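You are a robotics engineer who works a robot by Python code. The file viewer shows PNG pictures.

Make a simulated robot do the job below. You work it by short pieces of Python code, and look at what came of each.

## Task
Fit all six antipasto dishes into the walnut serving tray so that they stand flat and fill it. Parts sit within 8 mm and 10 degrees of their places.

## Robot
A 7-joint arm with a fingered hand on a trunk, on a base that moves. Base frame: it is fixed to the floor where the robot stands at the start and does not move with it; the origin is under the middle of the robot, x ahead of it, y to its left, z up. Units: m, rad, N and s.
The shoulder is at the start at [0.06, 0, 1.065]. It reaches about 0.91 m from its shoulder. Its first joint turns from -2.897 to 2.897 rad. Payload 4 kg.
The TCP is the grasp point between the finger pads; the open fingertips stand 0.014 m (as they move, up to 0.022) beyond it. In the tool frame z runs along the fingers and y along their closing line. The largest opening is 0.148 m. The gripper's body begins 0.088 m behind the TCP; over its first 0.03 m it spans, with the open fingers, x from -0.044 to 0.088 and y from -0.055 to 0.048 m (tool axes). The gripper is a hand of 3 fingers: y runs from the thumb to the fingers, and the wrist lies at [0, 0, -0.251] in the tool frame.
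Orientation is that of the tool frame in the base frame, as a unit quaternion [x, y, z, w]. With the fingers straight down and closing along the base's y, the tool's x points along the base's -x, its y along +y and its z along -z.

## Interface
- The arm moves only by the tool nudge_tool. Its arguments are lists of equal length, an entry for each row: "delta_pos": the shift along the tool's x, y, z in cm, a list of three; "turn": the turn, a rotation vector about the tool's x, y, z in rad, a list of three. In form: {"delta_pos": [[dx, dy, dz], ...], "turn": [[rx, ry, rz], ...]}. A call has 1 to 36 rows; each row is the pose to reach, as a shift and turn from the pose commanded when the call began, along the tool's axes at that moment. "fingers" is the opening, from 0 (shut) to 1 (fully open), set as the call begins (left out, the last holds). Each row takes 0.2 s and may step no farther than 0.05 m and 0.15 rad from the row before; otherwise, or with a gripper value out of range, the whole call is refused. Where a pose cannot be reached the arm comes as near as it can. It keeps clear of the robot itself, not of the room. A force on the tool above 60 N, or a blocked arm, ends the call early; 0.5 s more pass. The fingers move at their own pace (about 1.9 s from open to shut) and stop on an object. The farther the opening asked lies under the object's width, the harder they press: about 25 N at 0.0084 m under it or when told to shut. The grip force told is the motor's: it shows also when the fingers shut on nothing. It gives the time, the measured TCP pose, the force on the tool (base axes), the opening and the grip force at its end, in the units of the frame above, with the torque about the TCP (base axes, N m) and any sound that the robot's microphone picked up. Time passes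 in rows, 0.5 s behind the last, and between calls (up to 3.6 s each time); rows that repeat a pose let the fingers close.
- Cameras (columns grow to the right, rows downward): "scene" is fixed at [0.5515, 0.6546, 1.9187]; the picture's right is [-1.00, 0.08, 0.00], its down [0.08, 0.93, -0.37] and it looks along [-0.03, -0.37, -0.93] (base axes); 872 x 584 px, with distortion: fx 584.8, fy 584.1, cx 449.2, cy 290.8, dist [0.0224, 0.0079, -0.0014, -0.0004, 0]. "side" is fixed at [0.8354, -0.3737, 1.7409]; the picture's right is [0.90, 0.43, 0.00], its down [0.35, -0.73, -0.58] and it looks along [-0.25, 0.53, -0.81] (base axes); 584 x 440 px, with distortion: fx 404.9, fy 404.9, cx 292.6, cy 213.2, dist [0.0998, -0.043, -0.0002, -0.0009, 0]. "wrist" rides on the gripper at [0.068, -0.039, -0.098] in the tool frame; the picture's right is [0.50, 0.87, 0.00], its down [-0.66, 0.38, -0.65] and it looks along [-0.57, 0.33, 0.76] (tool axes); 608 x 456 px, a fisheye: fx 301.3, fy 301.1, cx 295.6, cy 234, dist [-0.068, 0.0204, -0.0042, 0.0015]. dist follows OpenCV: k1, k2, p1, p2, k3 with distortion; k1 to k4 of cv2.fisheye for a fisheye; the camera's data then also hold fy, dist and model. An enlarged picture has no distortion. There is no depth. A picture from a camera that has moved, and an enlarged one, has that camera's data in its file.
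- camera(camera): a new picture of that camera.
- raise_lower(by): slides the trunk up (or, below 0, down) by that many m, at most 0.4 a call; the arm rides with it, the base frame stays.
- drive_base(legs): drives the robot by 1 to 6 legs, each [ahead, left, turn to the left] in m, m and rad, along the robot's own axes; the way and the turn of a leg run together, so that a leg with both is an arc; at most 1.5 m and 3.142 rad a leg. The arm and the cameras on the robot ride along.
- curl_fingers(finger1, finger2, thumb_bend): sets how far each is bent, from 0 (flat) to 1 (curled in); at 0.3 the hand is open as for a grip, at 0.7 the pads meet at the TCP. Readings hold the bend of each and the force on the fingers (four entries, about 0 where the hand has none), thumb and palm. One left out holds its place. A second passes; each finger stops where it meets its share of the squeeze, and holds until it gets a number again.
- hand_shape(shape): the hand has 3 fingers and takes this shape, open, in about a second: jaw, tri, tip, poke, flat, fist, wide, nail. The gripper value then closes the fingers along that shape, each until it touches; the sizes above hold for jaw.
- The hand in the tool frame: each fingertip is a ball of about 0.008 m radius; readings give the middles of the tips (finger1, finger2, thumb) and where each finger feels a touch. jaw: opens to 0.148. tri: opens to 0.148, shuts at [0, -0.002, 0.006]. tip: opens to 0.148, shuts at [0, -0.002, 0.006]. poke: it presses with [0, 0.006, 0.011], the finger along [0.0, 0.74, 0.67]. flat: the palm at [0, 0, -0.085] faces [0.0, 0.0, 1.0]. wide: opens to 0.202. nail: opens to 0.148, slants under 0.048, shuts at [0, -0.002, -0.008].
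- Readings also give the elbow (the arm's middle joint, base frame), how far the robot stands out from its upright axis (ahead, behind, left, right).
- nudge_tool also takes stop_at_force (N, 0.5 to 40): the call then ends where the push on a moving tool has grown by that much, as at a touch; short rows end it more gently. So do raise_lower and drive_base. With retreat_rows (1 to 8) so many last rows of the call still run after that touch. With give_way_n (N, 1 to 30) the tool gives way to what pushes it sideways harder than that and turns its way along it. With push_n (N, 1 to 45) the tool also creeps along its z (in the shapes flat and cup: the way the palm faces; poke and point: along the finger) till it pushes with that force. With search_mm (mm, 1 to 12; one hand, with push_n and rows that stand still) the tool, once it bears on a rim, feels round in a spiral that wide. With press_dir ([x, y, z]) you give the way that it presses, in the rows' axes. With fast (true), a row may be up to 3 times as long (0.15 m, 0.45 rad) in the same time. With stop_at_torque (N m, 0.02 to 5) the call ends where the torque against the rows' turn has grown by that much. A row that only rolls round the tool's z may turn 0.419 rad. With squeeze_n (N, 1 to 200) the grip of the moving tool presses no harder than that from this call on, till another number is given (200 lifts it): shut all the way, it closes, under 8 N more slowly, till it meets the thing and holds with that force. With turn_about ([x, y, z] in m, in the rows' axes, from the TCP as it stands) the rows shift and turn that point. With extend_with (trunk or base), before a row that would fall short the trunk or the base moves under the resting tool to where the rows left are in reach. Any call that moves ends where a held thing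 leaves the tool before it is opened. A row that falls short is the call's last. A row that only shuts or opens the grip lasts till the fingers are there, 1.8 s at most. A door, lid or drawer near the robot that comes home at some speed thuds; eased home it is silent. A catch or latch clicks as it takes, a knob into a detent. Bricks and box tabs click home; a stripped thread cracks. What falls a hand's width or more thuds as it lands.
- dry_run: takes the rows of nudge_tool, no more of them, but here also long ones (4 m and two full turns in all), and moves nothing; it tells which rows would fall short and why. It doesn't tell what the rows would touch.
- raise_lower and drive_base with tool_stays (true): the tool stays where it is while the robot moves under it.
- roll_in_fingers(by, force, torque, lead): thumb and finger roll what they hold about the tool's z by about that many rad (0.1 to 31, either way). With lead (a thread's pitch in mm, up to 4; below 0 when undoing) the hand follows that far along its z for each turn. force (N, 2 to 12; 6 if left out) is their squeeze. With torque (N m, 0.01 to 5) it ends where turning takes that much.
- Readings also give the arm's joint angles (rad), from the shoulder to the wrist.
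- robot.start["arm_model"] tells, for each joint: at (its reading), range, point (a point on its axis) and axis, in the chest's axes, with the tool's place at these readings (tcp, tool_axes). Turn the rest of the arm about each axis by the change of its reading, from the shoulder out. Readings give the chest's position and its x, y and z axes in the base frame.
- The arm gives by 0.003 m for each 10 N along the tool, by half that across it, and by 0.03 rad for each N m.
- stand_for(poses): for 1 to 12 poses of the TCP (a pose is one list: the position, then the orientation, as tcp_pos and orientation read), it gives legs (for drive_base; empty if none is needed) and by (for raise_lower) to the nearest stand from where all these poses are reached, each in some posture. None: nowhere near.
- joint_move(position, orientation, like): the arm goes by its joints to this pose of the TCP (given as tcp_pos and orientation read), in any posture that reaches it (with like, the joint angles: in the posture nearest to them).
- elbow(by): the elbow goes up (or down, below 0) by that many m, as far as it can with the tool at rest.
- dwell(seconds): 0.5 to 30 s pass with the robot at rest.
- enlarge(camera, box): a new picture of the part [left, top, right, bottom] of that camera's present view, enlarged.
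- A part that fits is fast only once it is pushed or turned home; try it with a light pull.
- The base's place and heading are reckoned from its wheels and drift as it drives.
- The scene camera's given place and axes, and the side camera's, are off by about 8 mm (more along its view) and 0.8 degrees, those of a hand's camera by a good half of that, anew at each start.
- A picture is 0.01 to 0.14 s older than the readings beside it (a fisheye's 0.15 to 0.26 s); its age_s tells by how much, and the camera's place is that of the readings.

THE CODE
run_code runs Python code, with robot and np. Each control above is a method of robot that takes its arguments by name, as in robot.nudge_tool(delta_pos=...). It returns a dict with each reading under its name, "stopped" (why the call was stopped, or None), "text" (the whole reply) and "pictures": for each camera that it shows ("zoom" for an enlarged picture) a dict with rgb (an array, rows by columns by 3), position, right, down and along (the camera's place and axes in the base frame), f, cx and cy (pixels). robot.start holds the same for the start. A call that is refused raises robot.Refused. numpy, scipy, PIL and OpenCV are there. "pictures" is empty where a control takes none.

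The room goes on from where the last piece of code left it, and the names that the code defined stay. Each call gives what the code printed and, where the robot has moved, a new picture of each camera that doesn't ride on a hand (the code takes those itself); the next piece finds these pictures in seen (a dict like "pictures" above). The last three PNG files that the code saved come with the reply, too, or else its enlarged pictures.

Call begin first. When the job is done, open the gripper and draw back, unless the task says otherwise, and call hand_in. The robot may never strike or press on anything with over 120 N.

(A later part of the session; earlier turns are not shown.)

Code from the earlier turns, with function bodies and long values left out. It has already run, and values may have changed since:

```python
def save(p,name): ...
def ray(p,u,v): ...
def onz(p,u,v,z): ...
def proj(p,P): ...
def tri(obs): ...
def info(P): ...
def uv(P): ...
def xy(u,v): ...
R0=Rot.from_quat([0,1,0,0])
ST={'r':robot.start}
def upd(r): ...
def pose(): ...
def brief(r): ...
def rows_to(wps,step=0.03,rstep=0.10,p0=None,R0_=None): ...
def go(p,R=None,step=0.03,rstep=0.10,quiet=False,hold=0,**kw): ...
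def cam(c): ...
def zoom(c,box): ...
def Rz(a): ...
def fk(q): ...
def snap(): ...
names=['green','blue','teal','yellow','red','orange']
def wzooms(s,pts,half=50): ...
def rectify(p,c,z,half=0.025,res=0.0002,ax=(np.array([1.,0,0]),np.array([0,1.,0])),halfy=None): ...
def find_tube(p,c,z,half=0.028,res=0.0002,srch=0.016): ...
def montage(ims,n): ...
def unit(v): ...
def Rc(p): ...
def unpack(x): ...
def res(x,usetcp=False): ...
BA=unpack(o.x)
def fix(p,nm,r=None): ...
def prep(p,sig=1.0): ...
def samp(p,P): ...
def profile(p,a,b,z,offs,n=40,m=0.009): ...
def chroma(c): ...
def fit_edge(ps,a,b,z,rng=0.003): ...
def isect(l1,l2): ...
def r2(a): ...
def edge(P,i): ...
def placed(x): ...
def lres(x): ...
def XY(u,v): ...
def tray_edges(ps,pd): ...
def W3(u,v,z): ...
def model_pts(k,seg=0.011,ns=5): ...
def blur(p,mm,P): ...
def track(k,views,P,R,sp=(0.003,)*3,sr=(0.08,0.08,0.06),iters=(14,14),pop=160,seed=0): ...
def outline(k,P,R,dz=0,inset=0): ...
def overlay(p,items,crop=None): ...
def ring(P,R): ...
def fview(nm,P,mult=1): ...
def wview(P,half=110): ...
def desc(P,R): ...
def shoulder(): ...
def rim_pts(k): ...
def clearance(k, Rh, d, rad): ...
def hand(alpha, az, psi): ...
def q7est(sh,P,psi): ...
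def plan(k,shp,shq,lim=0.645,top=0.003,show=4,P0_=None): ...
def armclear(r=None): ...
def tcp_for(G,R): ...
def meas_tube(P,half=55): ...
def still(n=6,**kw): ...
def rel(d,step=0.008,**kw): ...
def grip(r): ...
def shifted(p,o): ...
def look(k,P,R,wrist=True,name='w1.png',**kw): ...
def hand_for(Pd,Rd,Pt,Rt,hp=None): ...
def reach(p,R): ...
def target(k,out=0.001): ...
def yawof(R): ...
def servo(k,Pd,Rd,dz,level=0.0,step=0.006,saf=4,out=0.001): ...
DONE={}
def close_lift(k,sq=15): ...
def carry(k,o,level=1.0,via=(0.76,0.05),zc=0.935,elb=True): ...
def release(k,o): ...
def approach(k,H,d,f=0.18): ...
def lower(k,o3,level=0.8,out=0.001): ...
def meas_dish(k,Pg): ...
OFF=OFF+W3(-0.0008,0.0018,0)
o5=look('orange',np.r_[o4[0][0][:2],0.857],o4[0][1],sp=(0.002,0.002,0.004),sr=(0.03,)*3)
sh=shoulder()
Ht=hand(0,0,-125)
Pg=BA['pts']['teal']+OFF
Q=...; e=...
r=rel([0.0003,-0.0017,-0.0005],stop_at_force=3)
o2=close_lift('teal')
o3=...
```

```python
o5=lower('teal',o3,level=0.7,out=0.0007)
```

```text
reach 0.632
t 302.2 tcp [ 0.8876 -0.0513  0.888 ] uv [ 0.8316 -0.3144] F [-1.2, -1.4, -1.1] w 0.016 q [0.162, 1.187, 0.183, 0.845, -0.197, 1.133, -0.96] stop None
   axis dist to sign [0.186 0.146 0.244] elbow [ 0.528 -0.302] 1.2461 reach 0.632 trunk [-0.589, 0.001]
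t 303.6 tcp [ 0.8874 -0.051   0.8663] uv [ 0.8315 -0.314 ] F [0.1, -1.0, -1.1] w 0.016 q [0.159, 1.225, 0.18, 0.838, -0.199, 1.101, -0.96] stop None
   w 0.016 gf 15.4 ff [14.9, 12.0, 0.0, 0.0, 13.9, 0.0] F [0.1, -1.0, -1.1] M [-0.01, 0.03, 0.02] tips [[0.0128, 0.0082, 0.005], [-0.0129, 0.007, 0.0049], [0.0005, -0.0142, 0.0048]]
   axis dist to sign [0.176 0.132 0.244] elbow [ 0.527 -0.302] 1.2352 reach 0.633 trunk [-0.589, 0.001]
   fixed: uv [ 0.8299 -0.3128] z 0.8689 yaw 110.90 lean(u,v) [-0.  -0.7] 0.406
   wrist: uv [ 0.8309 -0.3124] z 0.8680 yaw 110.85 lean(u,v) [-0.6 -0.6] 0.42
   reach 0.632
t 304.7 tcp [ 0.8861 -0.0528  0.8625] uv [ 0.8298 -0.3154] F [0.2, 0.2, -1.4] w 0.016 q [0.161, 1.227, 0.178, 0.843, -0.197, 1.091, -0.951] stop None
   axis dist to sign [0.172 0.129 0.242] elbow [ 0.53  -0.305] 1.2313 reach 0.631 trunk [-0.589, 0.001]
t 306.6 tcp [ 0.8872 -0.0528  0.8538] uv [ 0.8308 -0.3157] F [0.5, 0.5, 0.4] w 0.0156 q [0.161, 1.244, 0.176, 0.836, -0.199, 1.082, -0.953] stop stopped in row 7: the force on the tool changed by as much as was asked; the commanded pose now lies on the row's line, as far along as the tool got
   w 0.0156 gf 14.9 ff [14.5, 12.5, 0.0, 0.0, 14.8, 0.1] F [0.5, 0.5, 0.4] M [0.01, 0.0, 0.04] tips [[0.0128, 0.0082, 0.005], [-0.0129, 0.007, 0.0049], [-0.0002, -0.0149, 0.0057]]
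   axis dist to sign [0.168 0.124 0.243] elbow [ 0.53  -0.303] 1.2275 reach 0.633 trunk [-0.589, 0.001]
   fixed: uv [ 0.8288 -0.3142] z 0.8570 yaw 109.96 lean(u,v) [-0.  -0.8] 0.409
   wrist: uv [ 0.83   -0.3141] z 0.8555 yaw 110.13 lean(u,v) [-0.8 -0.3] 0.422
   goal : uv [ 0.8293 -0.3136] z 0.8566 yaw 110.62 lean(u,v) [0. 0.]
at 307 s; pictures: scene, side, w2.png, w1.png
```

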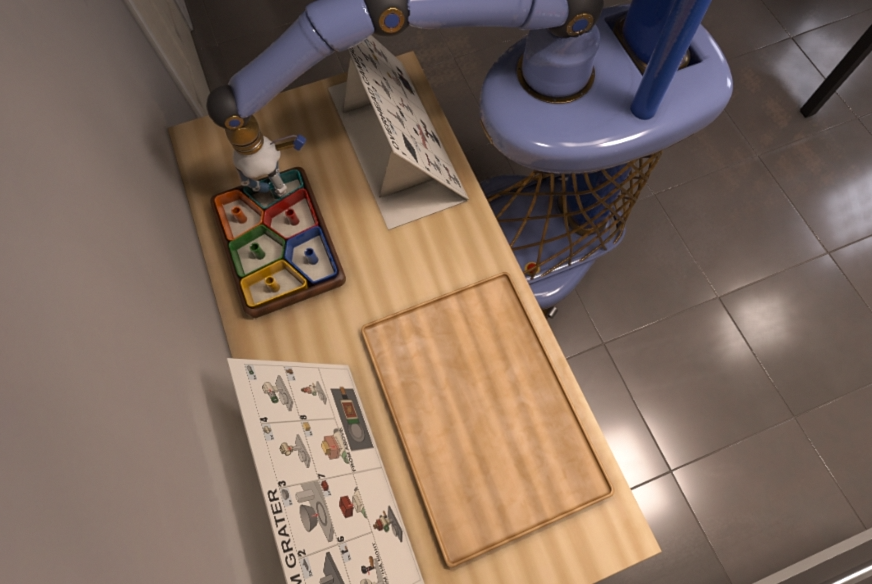

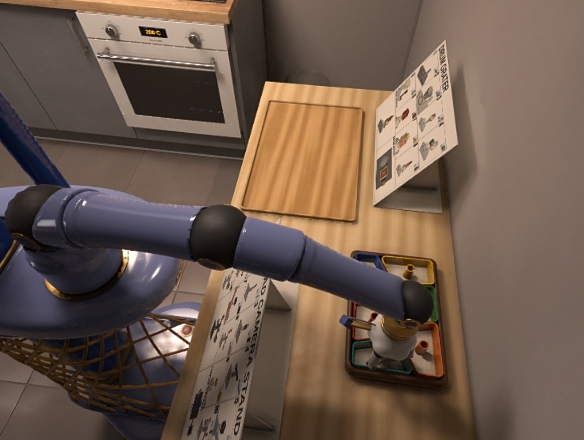

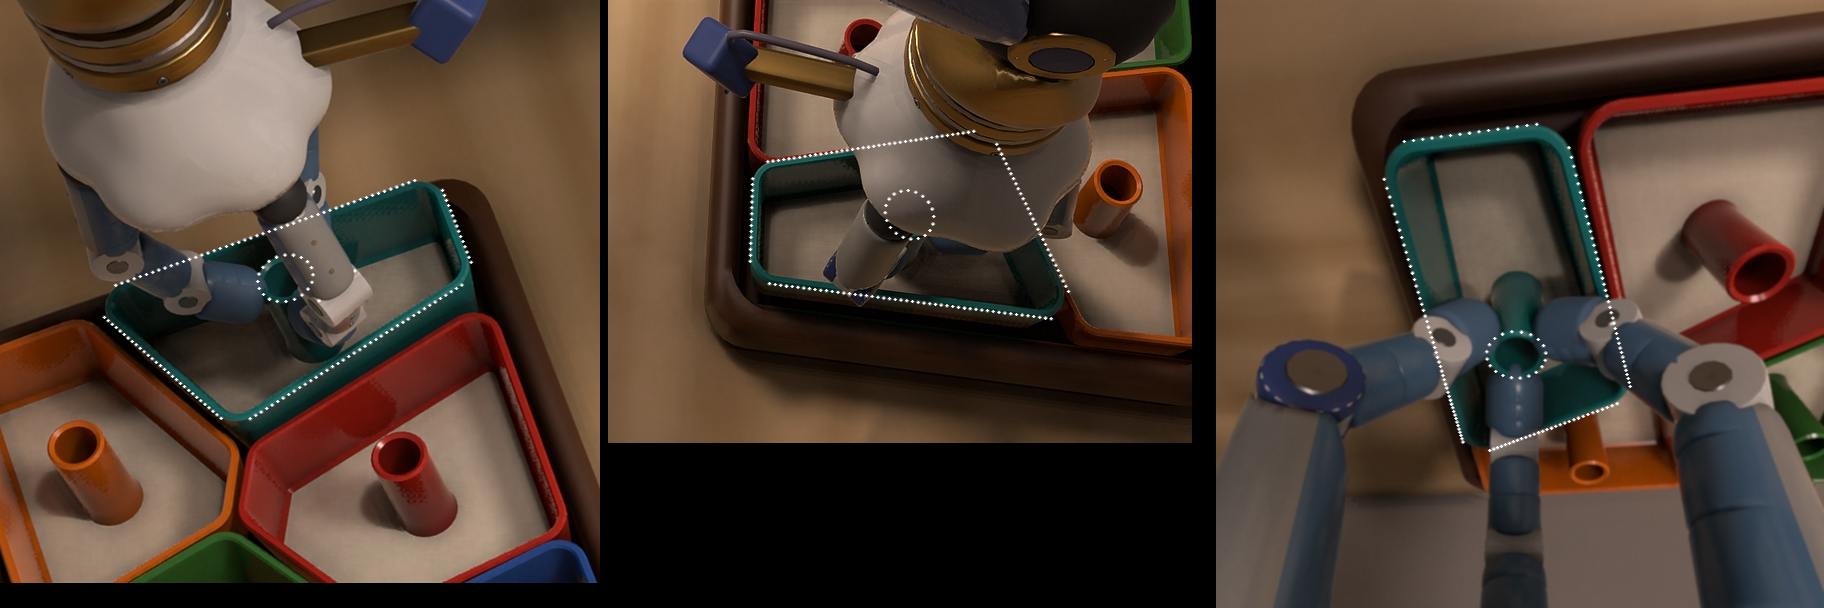

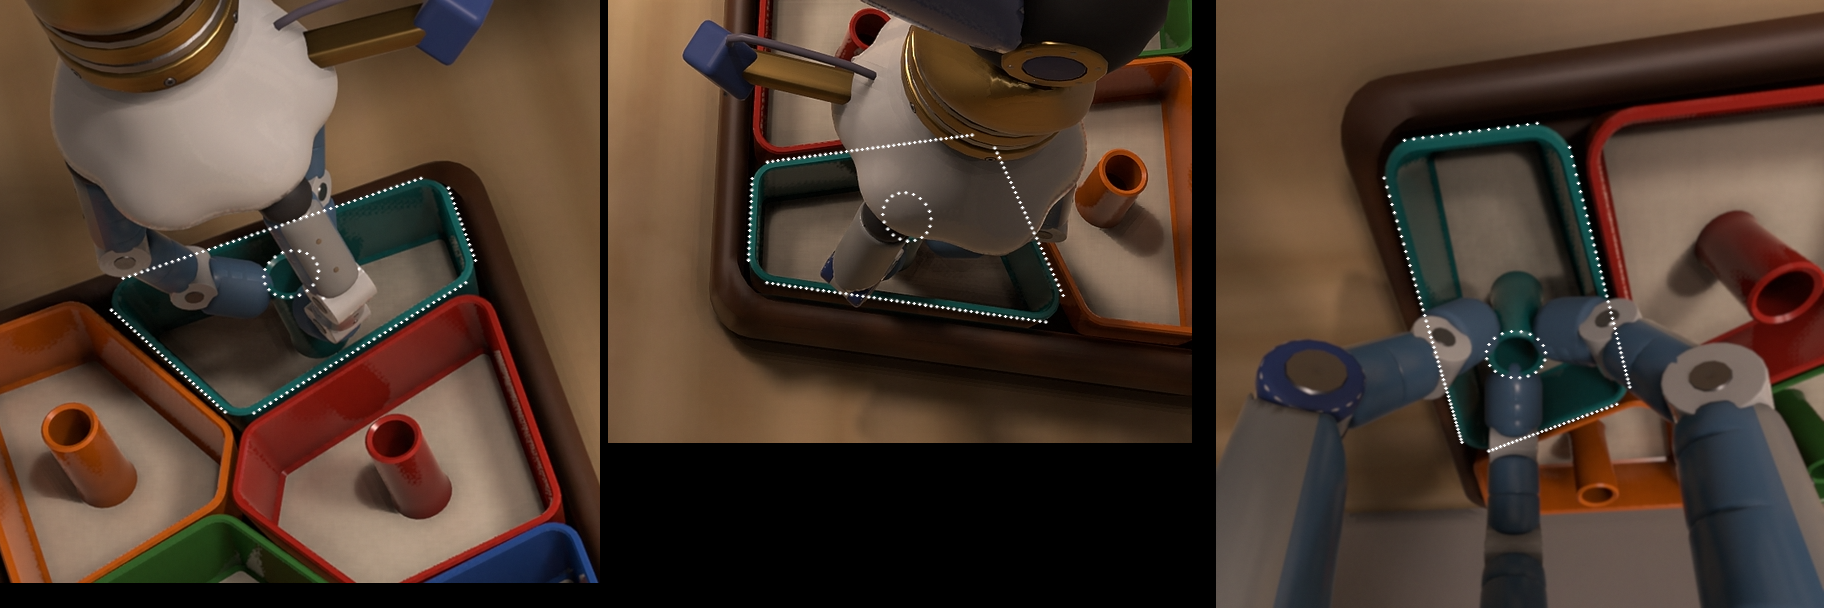

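```python
r=still(7,fingers=0.165);grip(r)
r=rel([0,0,0.03],step=0.006,stop_at_force=4)
if not r['stopped']:
    rel([0,0,0.05],step=0.02)
    go(W3(0.76,0.0,0.99),Rz(-50)*R0,step=0.025);armclear()
    go(W3(0.55,0.15,1.06),Rz(-80)*R0,step=0.025);armclear()
    r=still(10,fingers=1.0);grip(r)
    upd(robot.dwell(seconds=2))
    for k in names:
        Pt,dy=target(k,0.0);V=[fview('scene',Pt),fview('side',Pt)]
        P,R,s_=track(k,V,Pt,Rz(dy),sp=(0.002,)*3,sr=(0.03,)*3)
        print(k,desc(P,R),'| off mm',(uv(P-Pt)*1000).round(1),'deg',round(yawof(R)-dy,1),'score',round(s_,2))
    a=fix(zoom('scene',[195,160,360,320]),'scene');b=fix(zoom('side',[335,245,460,395]),'side')
    tray_edges(a,b)
    save(a,'w1.png');save(b,'w2.png')
```

```text
w 0.023 gf 0.1 ff [0.0, 0.0, 0.2, 0.0, 0.0, 0.0] F [1.0, 0.2, 0.8] M [0.01, 0.0, 0.0] tips [[0.0169, 0.0101, 0.0057], [-0.0167, 0.0096, 0.0055], [0.0, -0.0208, 0.0067]]
t 310.9 tcp [ 0.886  -0.0512  0.8849] uv [ 0.8301 -0.3138] F [-0.2, 0.0, 0.2] w 0.023 q [0.162, 1.19, 0.18, 0.85, -0.194, 1.122, -0.953] stop None
t 312.0 tcp [ 0.8866 -0.0527  0.9349] uv [ 0.8303 -0.3154] F [0.0, -0.7, -0.3] w 0.023 q [0.164, 1.115, 0.185, 0.84, -0.187, 1.208, -0.958] stop None
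t 315.2 tcp [0.7243 0.2274 0.9889] uv [7.592e-01 4.000e-04] F [0.3, -0.6, -0.6] w 0.023 q [-0.389, 0.965, 0.093, 0.956, -0.08, 1.229, 0.073] stop None
   axis dist to sign [0.271 0.225 0.224] elbow [ 0.479 -0.14 ] 1.3198 reach 0.62 trunk [-0.589, 0.001]
t 317.8 tcp [0.4801 0.3068 1.0615] uv [0.5499 0.1492] F [-0.3, 0.3, -0.5] w 0.023 q [-0.855, 0.609, 0.016, 1.37, -0.014, 1.161, 1.002] stop None
   axis dist to sign [0.377 0.365 0.296] elbow [ 0.347 -0.089] 1.4094 reach 0.557 trunk [-0.589, 0.001]
   w 0.1456 gf 0.1 ff [0.0, 0.0, 0.0, 0.0, 0.1, 0.0] F [0.6, -0.9, -0.1] M [0.0, -0.02, 0.0] tips [[0.071, 0.0409, 0.0053], [-0.0712, 0.0404, 0.0062], [-0.0005, -0.0815, 0.0047]]
green uv [ 0.904  -0.1857] z 0.8566 yaw -94.37 lean(u,v) [ 0.  -0.1] | off mm [ 1.4 -0.1] deg 0.1 score 0.52
blue uv [ 0.8036 -0.1315] z 0.8565 yaw 51.30 lean(u,v) [-0.2 -0.1] | off mm [-1.9  0.3] deg 0.6 score 0.57
teal uv [ 0.8288 -0.3141] z 0.8569 yaw 109.87 lean(u,v) [ 0.3 -0.5] | off mm [-1.2 -1.2] deg -0.7 score 0.56
yellow uv [ 0.8962 -0.1012] z 0.8566 yaw -68.42 lean(u,v) [ 0.3 -0.1] | off mm [1.  1.8] deg 0.9 score 0.57
red uv [ 0.8137 -0.2361] z 0.8568 yaw 79.92 lean(u,v) [ 0.1 -0. ] | off mm [-1.   0.4] deg -0.8 score 0.57
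orange uv [ 0.9173 -0.2838] z 0.8565 yaw -38.45 lean(u,v) [-0.3 -0.3] | off mm [ 0.7 -0.1] deg 0.9 score 0.58
s_top_in [ 0.861  -0.0661] 0.44
s_bot_out [ 0.861  -0.3599] 0.54
s_left [ 0.7536 -0.205 ] 0.57
s_right [ 0.9684 -0.205 ] 0.52
d_top_out [ 0.861  -0.0519] 0.39
d_bot_in [ 0.861  -0.3451] 1.06
d_left [ 0.752 -0.205] 0.55
d_right [ 0.9667 -0.205 ] 0.47
d_left_in [ 0.7669 -0.205 ] 0.69
at 323 s; pictures: scene, side, w1.png, w2.png
```

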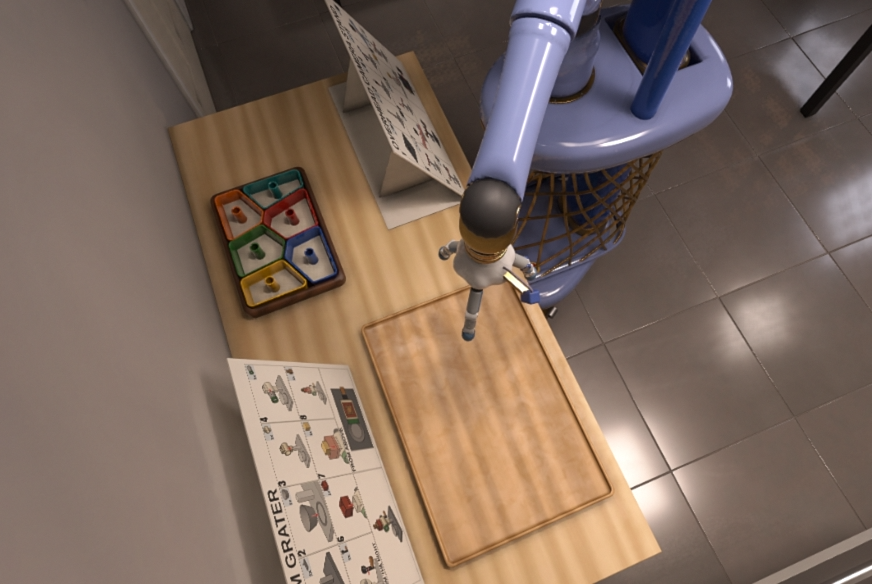

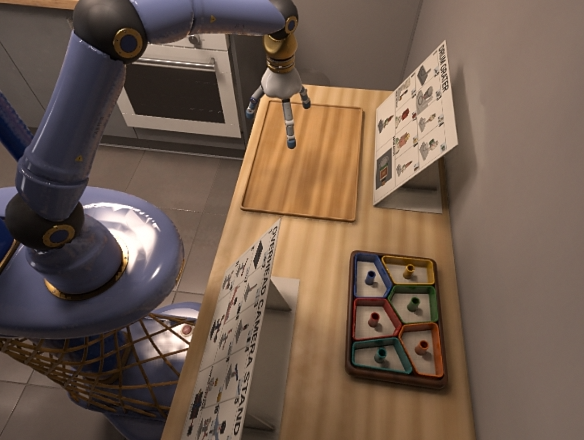

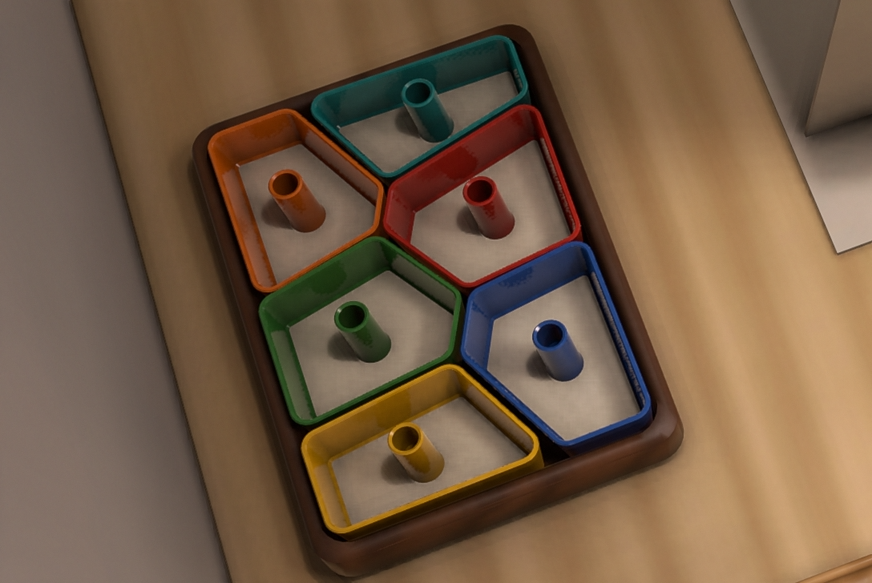

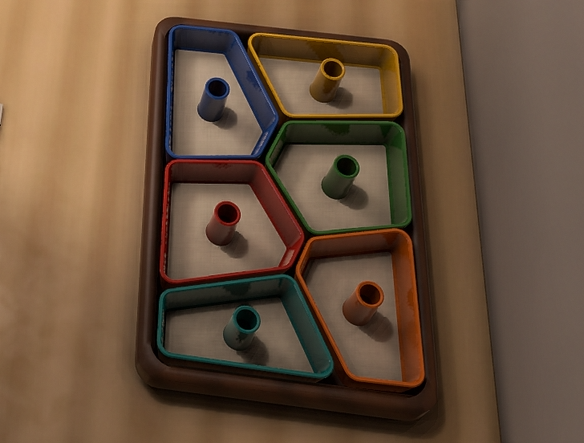

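Request:
hand_in()

```text
Handed in.
```

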